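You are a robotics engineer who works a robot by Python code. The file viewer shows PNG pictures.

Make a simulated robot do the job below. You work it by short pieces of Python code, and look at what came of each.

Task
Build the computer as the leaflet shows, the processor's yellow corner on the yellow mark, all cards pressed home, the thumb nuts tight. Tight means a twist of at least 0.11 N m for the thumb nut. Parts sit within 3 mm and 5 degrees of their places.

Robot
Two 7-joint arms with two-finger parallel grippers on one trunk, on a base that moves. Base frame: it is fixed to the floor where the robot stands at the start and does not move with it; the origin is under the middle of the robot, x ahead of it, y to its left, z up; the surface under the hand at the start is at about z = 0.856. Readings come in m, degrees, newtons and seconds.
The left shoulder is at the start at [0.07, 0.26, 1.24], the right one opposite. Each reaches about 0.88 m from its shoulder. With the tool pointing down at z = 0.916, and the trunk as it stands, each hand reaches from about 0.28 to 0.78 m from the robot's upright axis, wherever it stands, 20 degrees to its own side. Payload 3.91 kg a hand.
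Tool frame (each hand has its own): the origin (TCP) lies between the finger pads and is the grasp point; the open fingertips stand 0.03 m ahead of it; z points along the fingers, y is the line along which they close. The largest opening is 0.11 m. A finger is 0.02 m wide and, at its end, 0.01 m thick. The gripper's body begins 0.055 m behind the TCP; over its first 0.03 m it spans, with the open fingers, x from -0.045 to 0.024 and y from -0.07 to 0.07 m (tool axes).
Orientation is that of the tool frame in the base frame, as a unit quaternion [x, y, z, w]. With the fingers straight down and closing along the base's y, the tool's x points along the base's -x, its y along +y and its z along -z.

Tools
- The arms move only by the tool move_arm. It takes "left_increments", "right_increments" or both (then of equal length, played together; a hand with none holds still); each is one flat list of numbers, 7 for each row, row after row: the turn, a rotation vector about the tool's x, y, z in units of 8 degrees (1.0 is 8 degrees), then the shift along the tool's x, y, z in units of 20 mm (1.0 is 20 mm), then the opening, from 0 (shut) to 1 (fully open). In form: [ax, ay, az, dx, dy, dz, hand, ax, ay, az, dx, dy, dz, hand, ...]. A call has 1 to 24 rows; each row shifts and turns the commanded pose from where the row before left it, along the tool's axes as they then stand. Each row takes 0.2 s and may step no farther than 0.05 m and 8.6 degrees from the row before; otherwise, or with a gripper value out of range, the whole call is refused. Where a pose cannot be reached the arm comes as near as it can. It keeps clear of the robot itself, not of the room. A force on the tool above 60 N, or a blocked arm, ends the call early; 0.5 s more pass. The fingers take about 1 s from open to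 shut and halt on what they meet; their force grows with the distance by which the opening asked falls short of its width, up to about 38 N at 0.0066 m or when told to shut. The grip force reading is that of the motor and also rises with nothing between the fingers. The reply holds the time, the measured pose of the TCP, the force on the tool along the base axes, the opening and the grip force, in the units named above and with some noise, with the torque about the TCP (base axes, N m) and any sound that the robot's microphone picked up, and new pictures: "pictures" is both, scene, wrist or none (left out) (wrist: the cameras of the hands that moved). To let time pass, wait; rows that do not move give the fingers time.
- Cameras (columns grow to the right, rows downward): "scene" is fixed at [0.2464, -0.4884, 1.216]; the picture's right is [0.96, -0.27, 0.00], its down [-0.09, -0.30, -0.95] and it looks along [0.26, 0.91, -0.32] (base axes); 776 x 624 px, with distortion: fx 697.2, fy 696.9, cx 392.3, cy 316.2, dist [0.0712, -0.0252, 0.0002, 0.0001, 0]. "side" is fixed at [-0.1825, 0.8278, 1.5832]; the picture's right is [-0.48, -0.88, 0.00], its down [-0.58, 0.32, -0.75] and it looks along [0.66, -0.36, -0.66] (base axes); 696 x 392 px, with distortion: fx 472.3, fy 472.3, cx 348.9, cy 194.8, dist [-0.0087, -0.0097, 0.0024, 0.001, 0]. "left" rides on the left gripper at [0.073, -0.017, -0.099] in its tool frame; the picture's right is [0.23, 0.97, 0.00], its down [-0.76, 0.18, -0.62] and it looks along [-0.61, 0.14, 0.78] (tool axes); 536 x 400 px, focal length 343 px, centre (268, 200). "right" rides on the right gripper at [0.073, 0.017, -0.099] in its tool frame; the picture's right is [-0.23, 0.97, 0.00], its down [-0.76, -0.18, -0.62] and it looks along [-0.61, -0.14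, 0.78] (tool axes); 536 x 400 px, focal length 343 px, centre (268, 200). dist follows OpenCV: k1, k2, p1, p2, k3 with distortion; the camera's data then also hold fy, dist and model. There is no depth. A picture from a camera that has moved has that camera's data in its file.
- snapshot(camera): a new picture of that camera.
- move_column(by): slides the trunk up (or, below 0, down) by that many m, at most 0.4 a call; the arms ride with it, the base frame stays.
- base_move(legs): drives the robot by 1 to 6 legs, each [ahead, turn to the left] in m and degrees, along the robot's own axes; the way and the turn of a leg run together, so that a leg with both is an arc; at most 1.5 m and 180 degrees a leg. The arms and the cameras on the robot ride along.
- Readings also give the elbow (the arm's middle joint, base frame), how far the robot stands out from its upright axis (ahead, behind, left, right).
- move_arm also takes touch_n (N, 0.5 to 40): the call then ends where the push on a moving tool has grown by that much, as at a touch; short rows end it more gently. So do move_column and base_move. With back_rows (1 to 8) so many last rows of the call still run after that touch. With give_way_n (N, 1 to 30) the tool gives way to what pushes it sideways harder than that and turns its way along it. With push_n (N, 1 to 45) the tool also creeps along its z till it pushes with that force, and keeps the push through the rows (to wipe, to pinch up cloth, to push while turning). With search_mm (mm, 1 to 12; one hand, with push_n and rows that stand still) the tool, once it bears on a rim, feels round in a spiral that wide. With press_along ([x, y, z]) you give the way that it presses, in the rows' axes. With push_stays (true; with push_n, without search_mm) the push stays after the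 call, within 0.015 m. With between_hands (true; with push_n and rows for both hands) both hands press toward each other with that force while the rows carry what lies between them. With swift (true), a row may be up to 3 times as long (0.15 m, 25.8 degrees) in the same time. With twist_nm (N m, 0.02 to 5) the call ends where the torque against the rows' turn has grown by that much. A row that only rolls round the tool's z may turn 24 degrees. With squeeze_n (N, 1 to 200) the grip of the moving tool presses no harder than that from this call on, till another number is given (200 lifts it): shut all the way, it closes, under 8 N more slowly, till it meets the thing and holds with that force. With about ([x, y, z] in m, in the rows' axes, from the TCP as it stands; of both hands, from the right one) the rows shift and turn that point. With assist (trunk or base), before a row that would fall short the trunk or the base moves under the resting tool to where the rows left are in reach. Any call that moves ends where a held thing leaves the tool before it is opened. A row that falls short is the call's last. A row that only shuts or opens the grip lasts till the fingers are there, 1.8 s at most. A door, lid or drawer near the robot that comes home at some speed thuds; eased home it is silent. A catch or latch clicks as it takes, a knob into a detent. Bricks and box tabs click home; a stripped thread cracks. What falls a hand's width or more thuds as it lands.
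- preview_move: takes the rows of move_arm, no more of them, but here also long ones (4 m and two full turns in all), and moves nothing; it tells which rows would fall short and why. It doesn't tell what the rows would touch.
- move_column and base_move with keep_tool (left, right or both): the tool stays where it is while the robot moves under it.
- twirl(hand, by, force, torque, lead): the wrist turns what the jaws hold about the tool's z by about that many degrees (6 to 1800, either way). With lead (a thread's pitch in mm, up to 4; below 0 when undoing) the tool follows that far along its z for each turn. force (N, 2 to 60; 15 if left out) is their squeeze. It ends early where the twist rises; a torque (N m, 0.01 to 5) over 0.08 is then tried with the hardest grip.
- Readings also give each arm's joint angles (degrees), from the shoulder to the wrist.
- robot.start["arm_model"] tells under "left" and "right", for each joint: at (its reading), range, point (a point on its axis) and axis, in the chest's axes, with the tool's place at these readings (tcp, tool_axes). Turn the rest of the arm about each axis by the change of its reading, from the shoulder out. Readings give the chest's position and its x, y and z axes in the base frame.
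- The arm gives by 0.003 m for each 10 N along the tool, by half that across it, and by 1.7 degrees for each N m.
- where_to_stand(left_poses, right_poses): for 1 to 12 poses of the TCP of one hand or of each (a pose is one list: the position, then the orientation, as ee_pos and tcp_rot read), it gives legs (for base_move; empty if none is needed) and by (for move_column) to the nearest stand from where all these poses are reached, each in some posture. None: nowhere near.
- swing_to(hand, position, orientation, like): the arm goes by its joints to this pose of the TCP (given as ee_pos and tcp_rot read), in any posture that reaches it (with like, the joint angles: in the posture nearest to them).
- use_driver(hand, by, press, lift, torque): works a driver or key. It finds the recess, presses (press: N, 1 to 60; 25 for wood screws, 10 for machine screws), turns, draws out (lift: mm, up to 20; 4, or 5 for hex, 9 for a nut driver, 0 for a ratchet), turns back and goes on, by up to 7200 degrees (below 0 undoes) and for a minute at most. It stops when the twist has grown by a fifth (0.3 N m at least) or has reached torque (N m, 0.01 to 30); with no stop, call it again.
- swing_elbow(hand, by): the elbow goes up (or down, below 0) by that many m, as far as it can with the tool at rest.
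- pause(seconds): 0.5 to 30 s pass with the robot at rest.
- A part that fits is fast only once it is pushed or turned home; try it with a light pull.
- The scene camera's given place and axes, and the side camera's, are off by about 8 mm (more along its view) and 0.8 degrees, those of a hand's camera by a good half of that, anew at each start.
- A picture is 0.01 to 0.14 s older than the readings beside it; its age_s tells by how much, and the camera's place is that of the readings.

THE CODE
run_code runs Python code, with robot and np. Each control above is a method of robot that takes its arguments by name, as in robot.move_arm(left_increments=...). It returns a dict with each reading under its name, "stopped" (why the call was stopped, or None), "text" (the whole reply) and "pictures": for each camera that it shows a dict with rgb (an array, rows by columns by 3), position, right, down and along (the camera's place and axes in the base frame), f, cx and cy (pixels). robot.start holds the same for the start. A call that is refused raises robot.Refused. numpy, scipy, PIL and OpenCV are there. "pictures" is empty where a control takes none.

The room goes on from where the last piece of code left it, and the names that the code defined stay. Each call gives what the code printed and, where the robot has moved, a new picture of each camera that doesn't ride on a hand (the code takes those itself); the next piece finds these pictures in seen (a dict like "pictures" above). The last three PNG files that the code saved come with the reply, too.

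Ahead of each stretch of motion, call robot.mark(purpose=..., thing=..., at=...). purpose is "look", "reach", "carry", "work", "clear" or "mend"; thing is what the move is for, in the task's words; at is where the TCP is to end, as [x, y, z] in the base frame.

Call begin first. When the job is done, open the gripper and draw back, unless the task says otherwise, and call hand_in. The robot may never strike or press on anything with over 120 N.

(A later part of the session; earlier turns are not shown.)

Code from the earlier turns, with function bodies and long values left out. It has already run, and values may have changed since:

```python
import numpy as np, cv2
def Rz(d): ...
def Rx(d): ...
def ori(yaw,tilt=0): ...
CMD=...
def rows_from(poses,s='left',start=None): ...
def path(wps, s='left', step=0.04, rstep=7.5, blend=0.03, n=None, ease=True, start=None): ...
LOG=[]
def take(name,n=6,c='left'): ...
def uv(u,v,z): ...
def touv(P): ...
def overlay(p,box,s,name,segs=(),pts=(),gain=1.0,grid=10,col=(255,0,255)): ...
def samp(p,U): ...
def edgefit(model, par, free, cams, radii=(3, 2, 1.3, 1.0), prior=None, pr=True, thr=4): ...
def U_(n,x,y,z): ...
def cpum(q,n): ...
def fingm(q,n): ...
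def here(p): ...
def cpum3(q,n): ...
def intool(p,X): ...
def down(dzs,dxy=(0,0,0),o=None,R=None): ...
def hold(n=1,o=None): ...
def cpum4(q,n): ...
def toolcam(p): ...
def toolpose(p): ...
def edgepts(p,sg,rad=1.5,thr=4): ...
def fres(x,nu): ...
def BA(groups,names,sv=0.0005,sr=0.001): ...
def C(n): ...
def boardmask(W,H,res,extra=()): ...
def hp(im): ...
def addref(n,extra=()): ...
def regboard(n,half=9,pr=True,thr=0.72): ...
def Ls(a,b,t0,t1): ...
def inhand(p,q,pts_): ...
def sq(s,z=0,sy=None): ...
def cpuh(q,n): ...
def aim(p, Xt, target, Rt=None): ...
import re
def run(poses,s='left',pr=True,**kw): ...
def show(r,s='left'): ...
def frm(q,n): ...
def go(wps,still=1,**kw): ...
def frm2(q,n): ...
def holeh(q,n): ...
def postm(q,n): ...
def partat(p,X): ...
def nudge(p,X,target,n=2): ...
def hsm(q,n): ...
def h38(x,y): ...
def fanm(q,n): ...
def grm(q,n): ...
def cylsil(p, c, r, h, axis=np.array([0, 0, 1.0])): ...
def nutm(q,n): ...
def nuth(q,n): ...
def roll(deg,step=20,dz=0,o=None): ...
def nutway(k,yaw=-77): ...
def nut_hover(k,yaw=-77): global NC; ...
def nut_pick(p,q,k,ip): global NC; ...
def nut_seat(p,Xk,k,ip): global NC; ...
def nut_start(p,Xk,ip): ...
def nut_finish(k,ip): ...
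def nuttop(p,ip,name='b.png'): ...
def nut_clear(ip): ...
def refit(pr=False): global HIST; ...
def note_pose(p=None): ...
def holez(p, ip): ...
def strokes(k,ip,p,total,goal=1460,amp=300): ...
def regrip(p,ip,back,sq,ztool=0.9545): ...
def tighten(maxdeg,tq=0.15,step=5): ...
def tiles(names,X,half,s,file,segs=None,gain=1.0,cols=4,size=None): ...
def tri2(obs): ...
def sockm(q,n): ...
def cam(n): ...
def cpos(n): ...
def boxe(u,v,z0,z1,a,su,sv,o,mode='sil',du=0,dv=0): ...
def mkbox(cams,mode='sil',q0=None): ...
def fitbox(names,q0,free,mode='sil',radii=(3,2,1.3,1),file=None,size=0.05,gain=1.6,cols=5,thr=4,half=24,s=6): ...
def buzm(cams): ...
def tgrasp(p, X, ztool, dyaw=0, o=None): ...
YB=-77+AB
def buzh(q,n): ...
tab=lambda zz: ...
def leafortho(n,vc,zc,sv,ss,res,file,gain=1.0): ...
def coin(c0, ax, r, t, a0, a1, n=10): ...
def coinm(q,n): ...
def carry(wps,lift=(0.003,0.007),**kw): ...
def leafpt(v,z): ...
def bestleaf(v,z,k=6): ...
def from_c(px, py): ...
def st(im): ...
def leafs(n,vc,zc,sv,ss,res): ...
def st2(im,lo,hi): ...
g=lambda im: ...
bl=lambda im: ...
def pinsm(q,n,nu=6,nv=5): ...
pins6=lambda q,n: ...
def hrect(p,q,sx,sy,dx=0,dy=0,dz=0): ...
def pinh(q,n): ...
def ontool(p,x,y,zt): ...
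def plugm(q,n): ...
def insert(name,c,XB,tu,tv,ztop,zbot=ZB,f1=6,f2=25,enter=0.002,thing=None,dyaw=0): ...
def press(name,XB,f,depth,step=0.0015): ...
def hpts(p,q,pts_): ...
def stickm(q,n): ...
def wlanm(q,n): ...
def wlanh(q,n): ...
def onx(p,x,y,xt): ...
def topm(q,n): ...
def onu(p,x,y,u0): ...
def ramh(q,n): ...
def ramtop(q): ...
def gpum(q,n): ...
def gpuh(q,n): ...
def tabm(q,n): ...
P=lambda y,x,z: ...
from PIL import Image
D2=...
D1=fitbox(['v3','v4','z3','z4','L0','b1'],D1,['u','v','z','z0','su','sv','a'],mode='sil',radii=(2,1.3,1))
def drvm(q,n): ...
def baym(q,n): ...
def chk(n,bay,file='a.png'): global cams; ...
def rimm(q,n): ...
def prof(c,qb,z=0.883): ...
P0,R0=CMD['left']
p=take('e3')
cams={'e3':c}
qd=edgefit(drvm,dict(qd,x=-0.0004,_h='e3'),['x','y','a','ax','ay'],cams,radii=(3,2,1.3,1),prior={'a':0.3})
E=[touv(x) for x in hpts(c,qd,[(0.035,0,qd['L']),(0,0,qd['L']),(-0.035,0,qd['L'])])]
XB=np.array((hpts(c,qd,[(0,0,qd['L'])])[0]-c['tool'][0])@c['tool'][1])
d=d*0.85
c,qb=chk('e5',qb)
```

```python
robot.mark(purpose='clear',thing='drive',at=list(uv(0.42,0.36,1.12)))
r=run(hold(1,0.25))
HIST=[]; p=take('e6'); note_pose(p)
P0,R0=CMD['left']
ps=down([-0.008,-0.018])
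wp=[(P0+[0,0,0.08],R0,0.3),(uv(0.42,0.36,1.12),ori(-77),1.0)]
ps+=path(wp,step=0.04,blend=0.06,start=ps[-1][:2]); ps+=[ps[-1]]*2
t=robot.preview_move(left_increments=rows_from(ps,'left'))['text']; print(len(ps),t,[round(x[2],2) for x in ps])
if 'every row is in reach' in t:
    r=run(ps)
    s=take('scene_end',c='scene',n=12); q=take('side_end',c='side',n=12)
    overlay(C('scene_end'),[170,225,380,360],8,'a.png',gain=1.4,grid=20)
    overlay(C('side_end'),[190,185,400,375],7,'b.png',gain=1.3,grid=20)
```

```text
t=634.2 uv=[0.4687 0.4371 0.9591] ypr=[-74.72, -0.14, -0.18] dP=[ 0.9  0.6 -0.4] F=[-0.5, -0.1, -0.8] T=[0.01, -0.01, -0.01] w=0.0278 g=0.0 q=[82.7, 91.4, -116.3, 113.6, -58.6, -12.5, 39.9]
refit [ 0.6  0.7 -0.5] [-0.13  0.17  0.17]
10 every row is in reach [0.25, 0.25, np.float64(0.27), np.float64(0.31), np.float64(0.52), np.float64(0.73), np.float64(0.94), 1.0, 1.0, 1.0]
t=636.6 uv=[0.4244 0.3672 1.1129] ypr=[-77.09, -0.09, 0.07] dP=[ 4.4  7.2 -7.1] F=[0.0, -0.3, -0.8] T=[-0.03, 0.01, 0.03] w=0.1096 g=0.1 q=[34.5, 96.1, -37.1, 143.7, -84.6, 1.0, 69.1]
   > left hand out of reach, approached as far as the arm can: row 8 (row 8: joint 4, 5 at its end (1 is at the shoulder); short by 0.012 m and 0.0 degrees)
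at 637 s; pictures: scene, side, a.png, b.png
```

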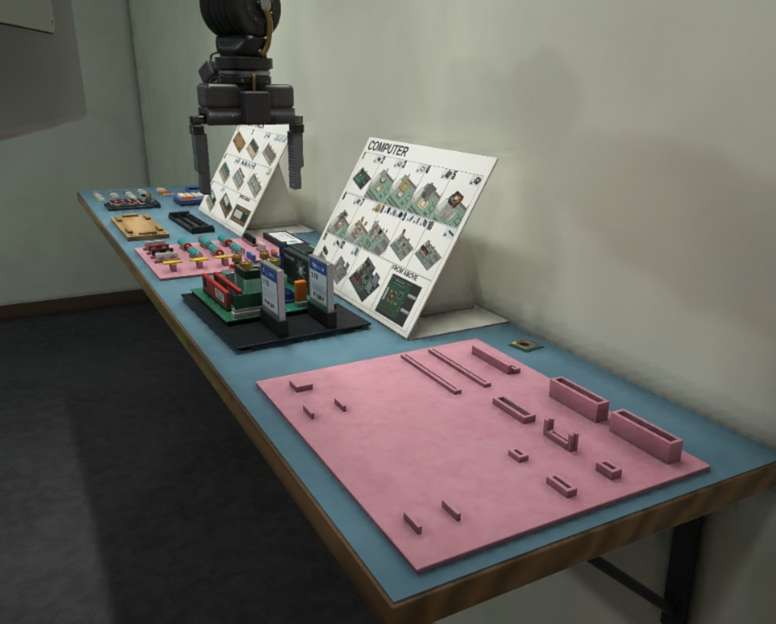

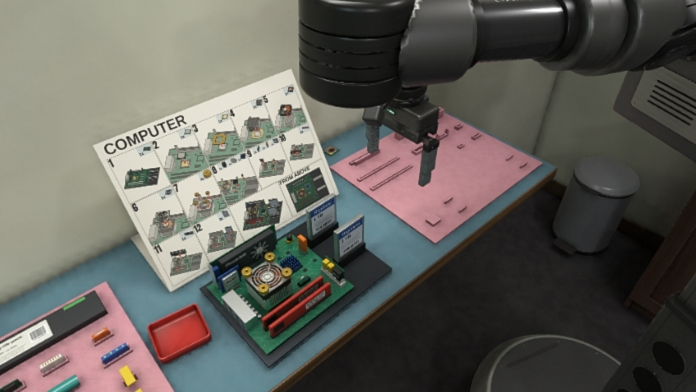

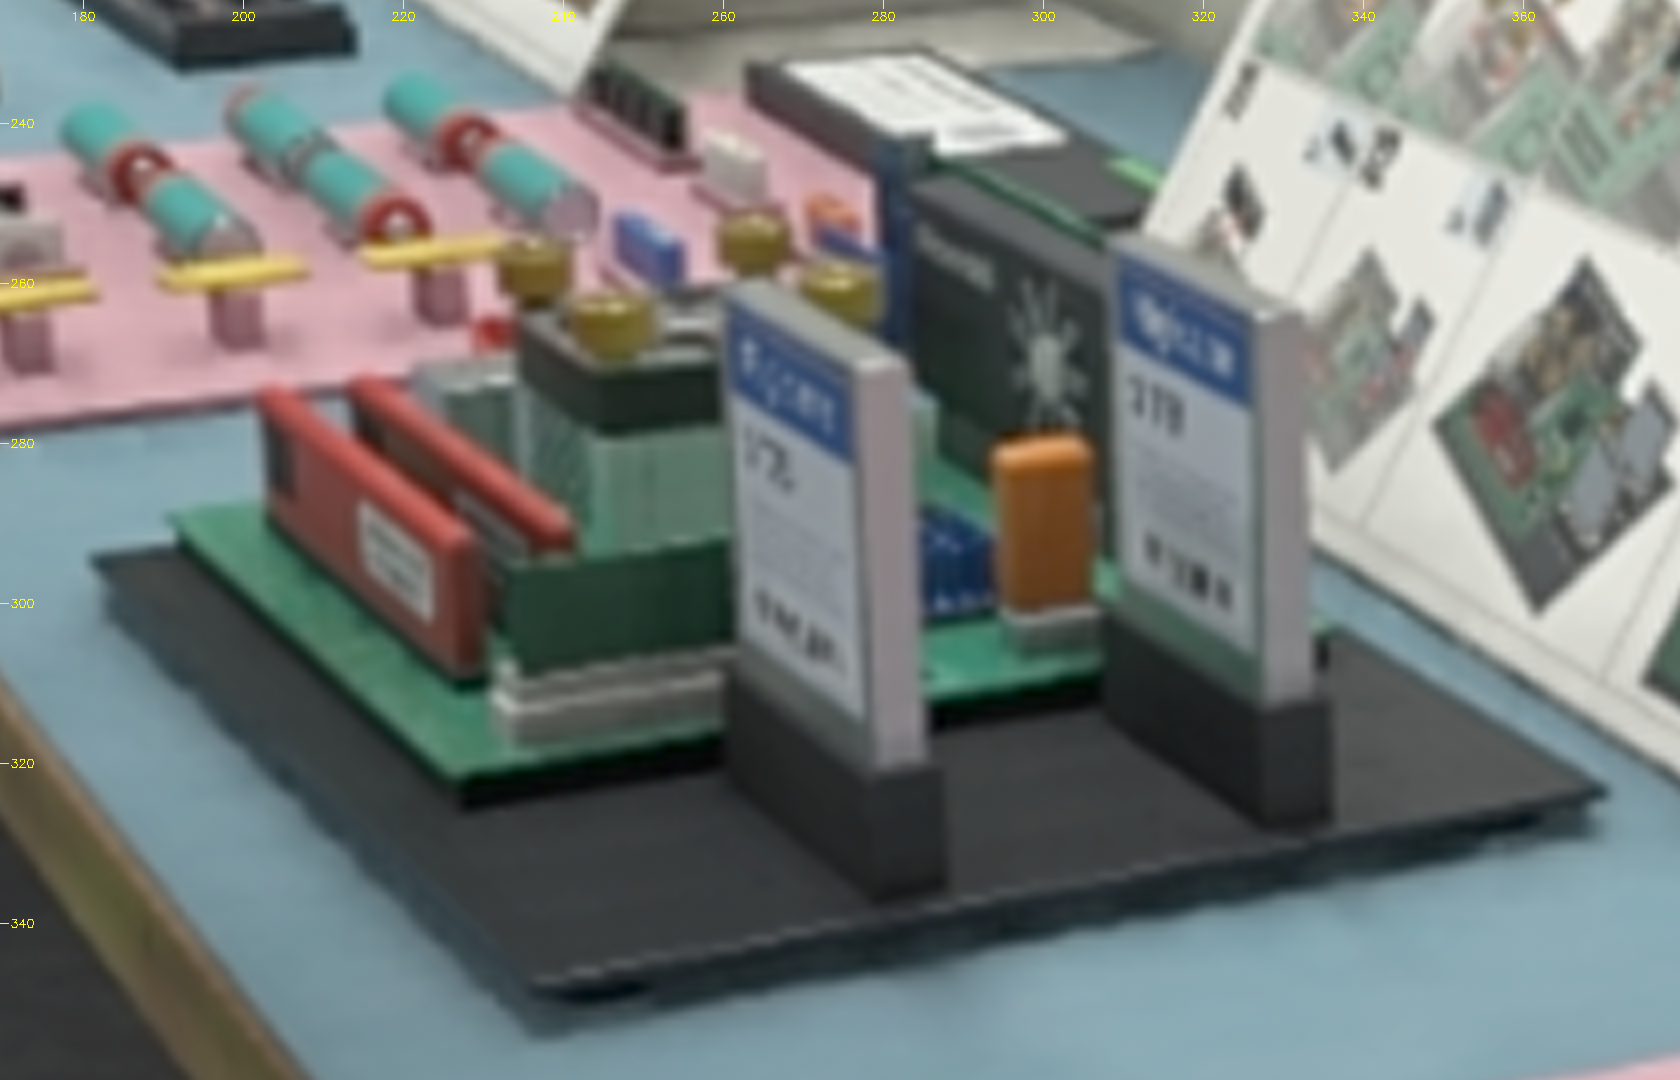

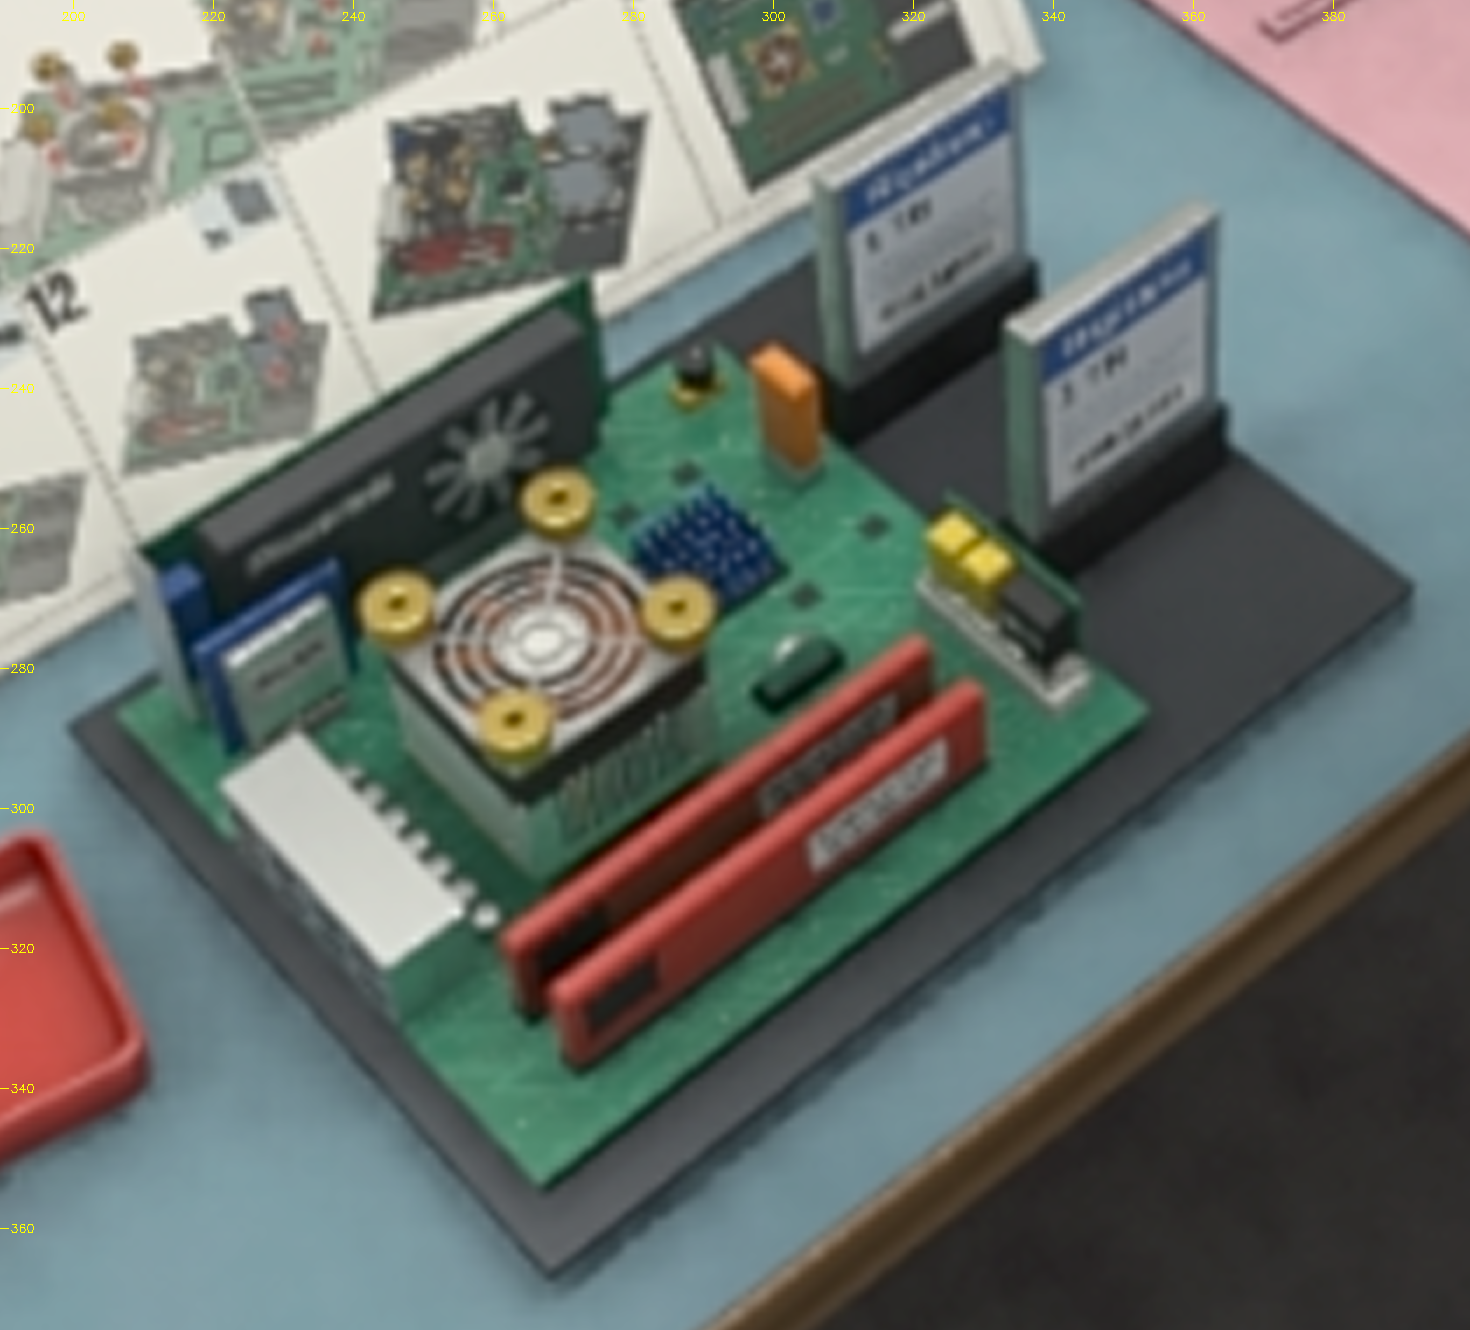

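```python
for nm,B in (('near',D1),('far',D2)):
    q=fitbox(['scene_end','side_end'],dict(u=B['u'],v=B['v'],z0=0.885,z=0.959,a=1.75,su=0.0095,sv=0.070),['z'],mode='top',radii=(2,1.3,1))
for v in (0.53,):
    pass
cs=C('scene_end'); cd=C('side_end')
G=[[uv(0.5845,0.528,0.9325),uv(0.580,0.676,0.9325)]]
print('GPU top corners from side cam', onu(cd,273.5,224.5,0.5845), onu(cd,210,263.5,0.580))
print('scene', onu(C('scene_p9'),319.5,260.5,0.5845))
a=robot.start['pictures']['side']['rgb']; b=np.clip(cd['rgb'],0,255).astype(np.uint8)
Image.fromarray(np.vstack([a,b])).resize((1044,1176),Image.LANCZOS).save('a.png')
a=robot.start['pictures']['scene']['rgb']; b=np.clip(cs['rgb'],0,255).astype(np.uint8)
Image.fromarray(np.hstack([a,b])).save('b.png')
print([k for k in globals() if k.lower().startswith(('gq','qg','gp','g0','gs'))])
print(sum('snap' in t for t in LOG),[ (re.search(r'time_s: ([\d.]+)',t).group(1),re.search(r'heard: (.*)',t).group(1)) for t in LOG if 'heard' in t])
```

```text
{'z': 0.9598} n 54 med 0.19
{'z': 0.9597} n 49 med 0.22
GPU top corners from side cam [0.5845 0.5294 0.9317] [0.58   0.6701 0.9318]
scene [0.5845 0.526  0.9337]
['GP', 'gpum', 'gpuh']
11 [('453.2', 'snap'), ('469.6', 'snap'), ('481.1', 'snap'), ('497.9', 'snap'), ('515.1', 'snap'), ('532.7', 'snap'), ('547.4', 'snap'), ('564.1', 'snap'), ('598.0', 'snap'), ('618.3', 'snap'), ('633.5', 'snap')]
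at 637 s; pictures: a.png, b.png
```

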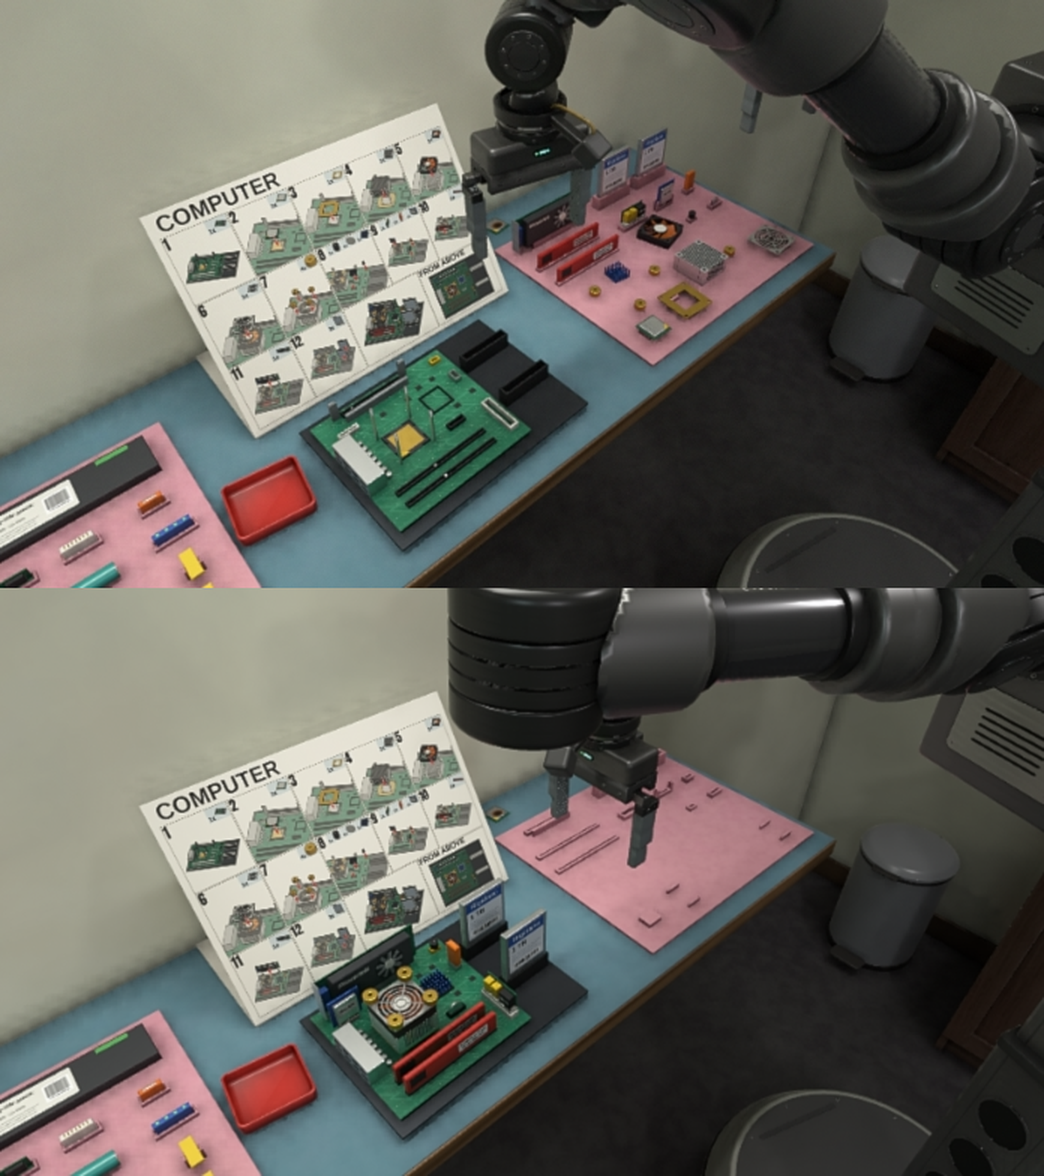

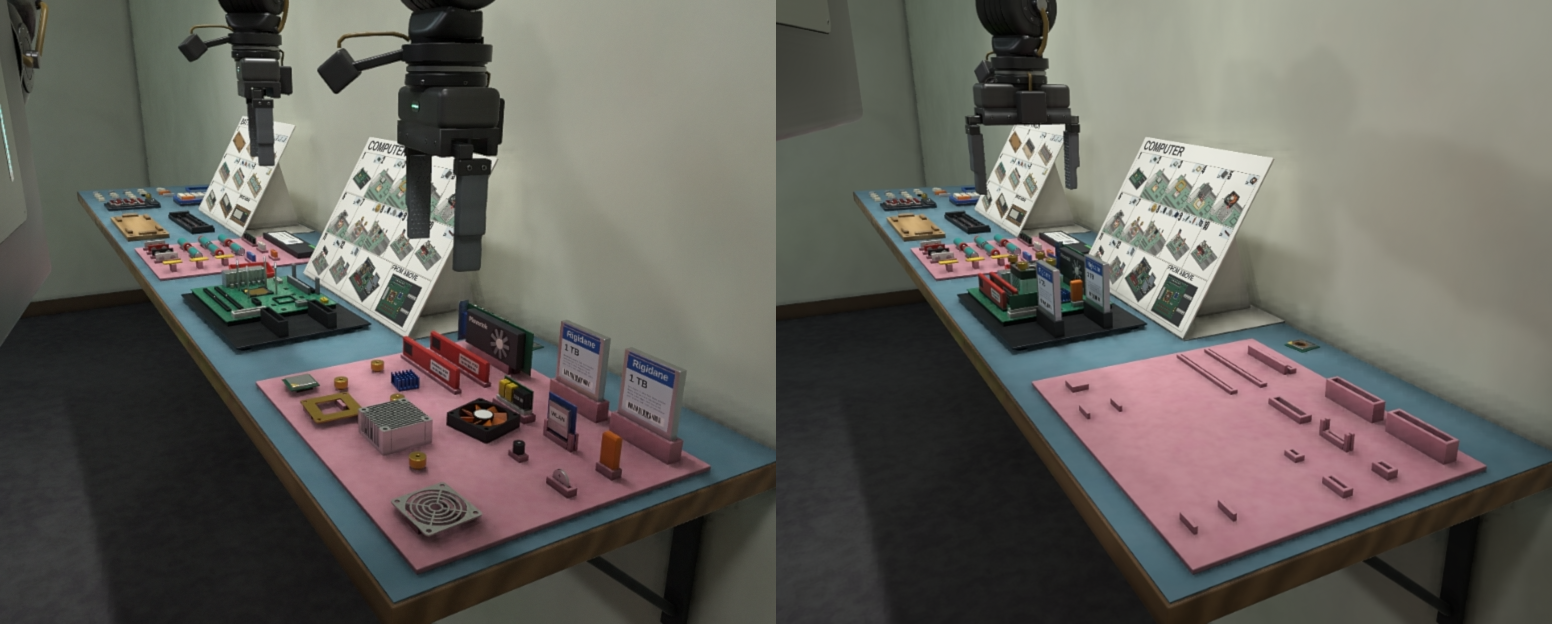

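Request:
hand_in()

```text
Handed in.
```

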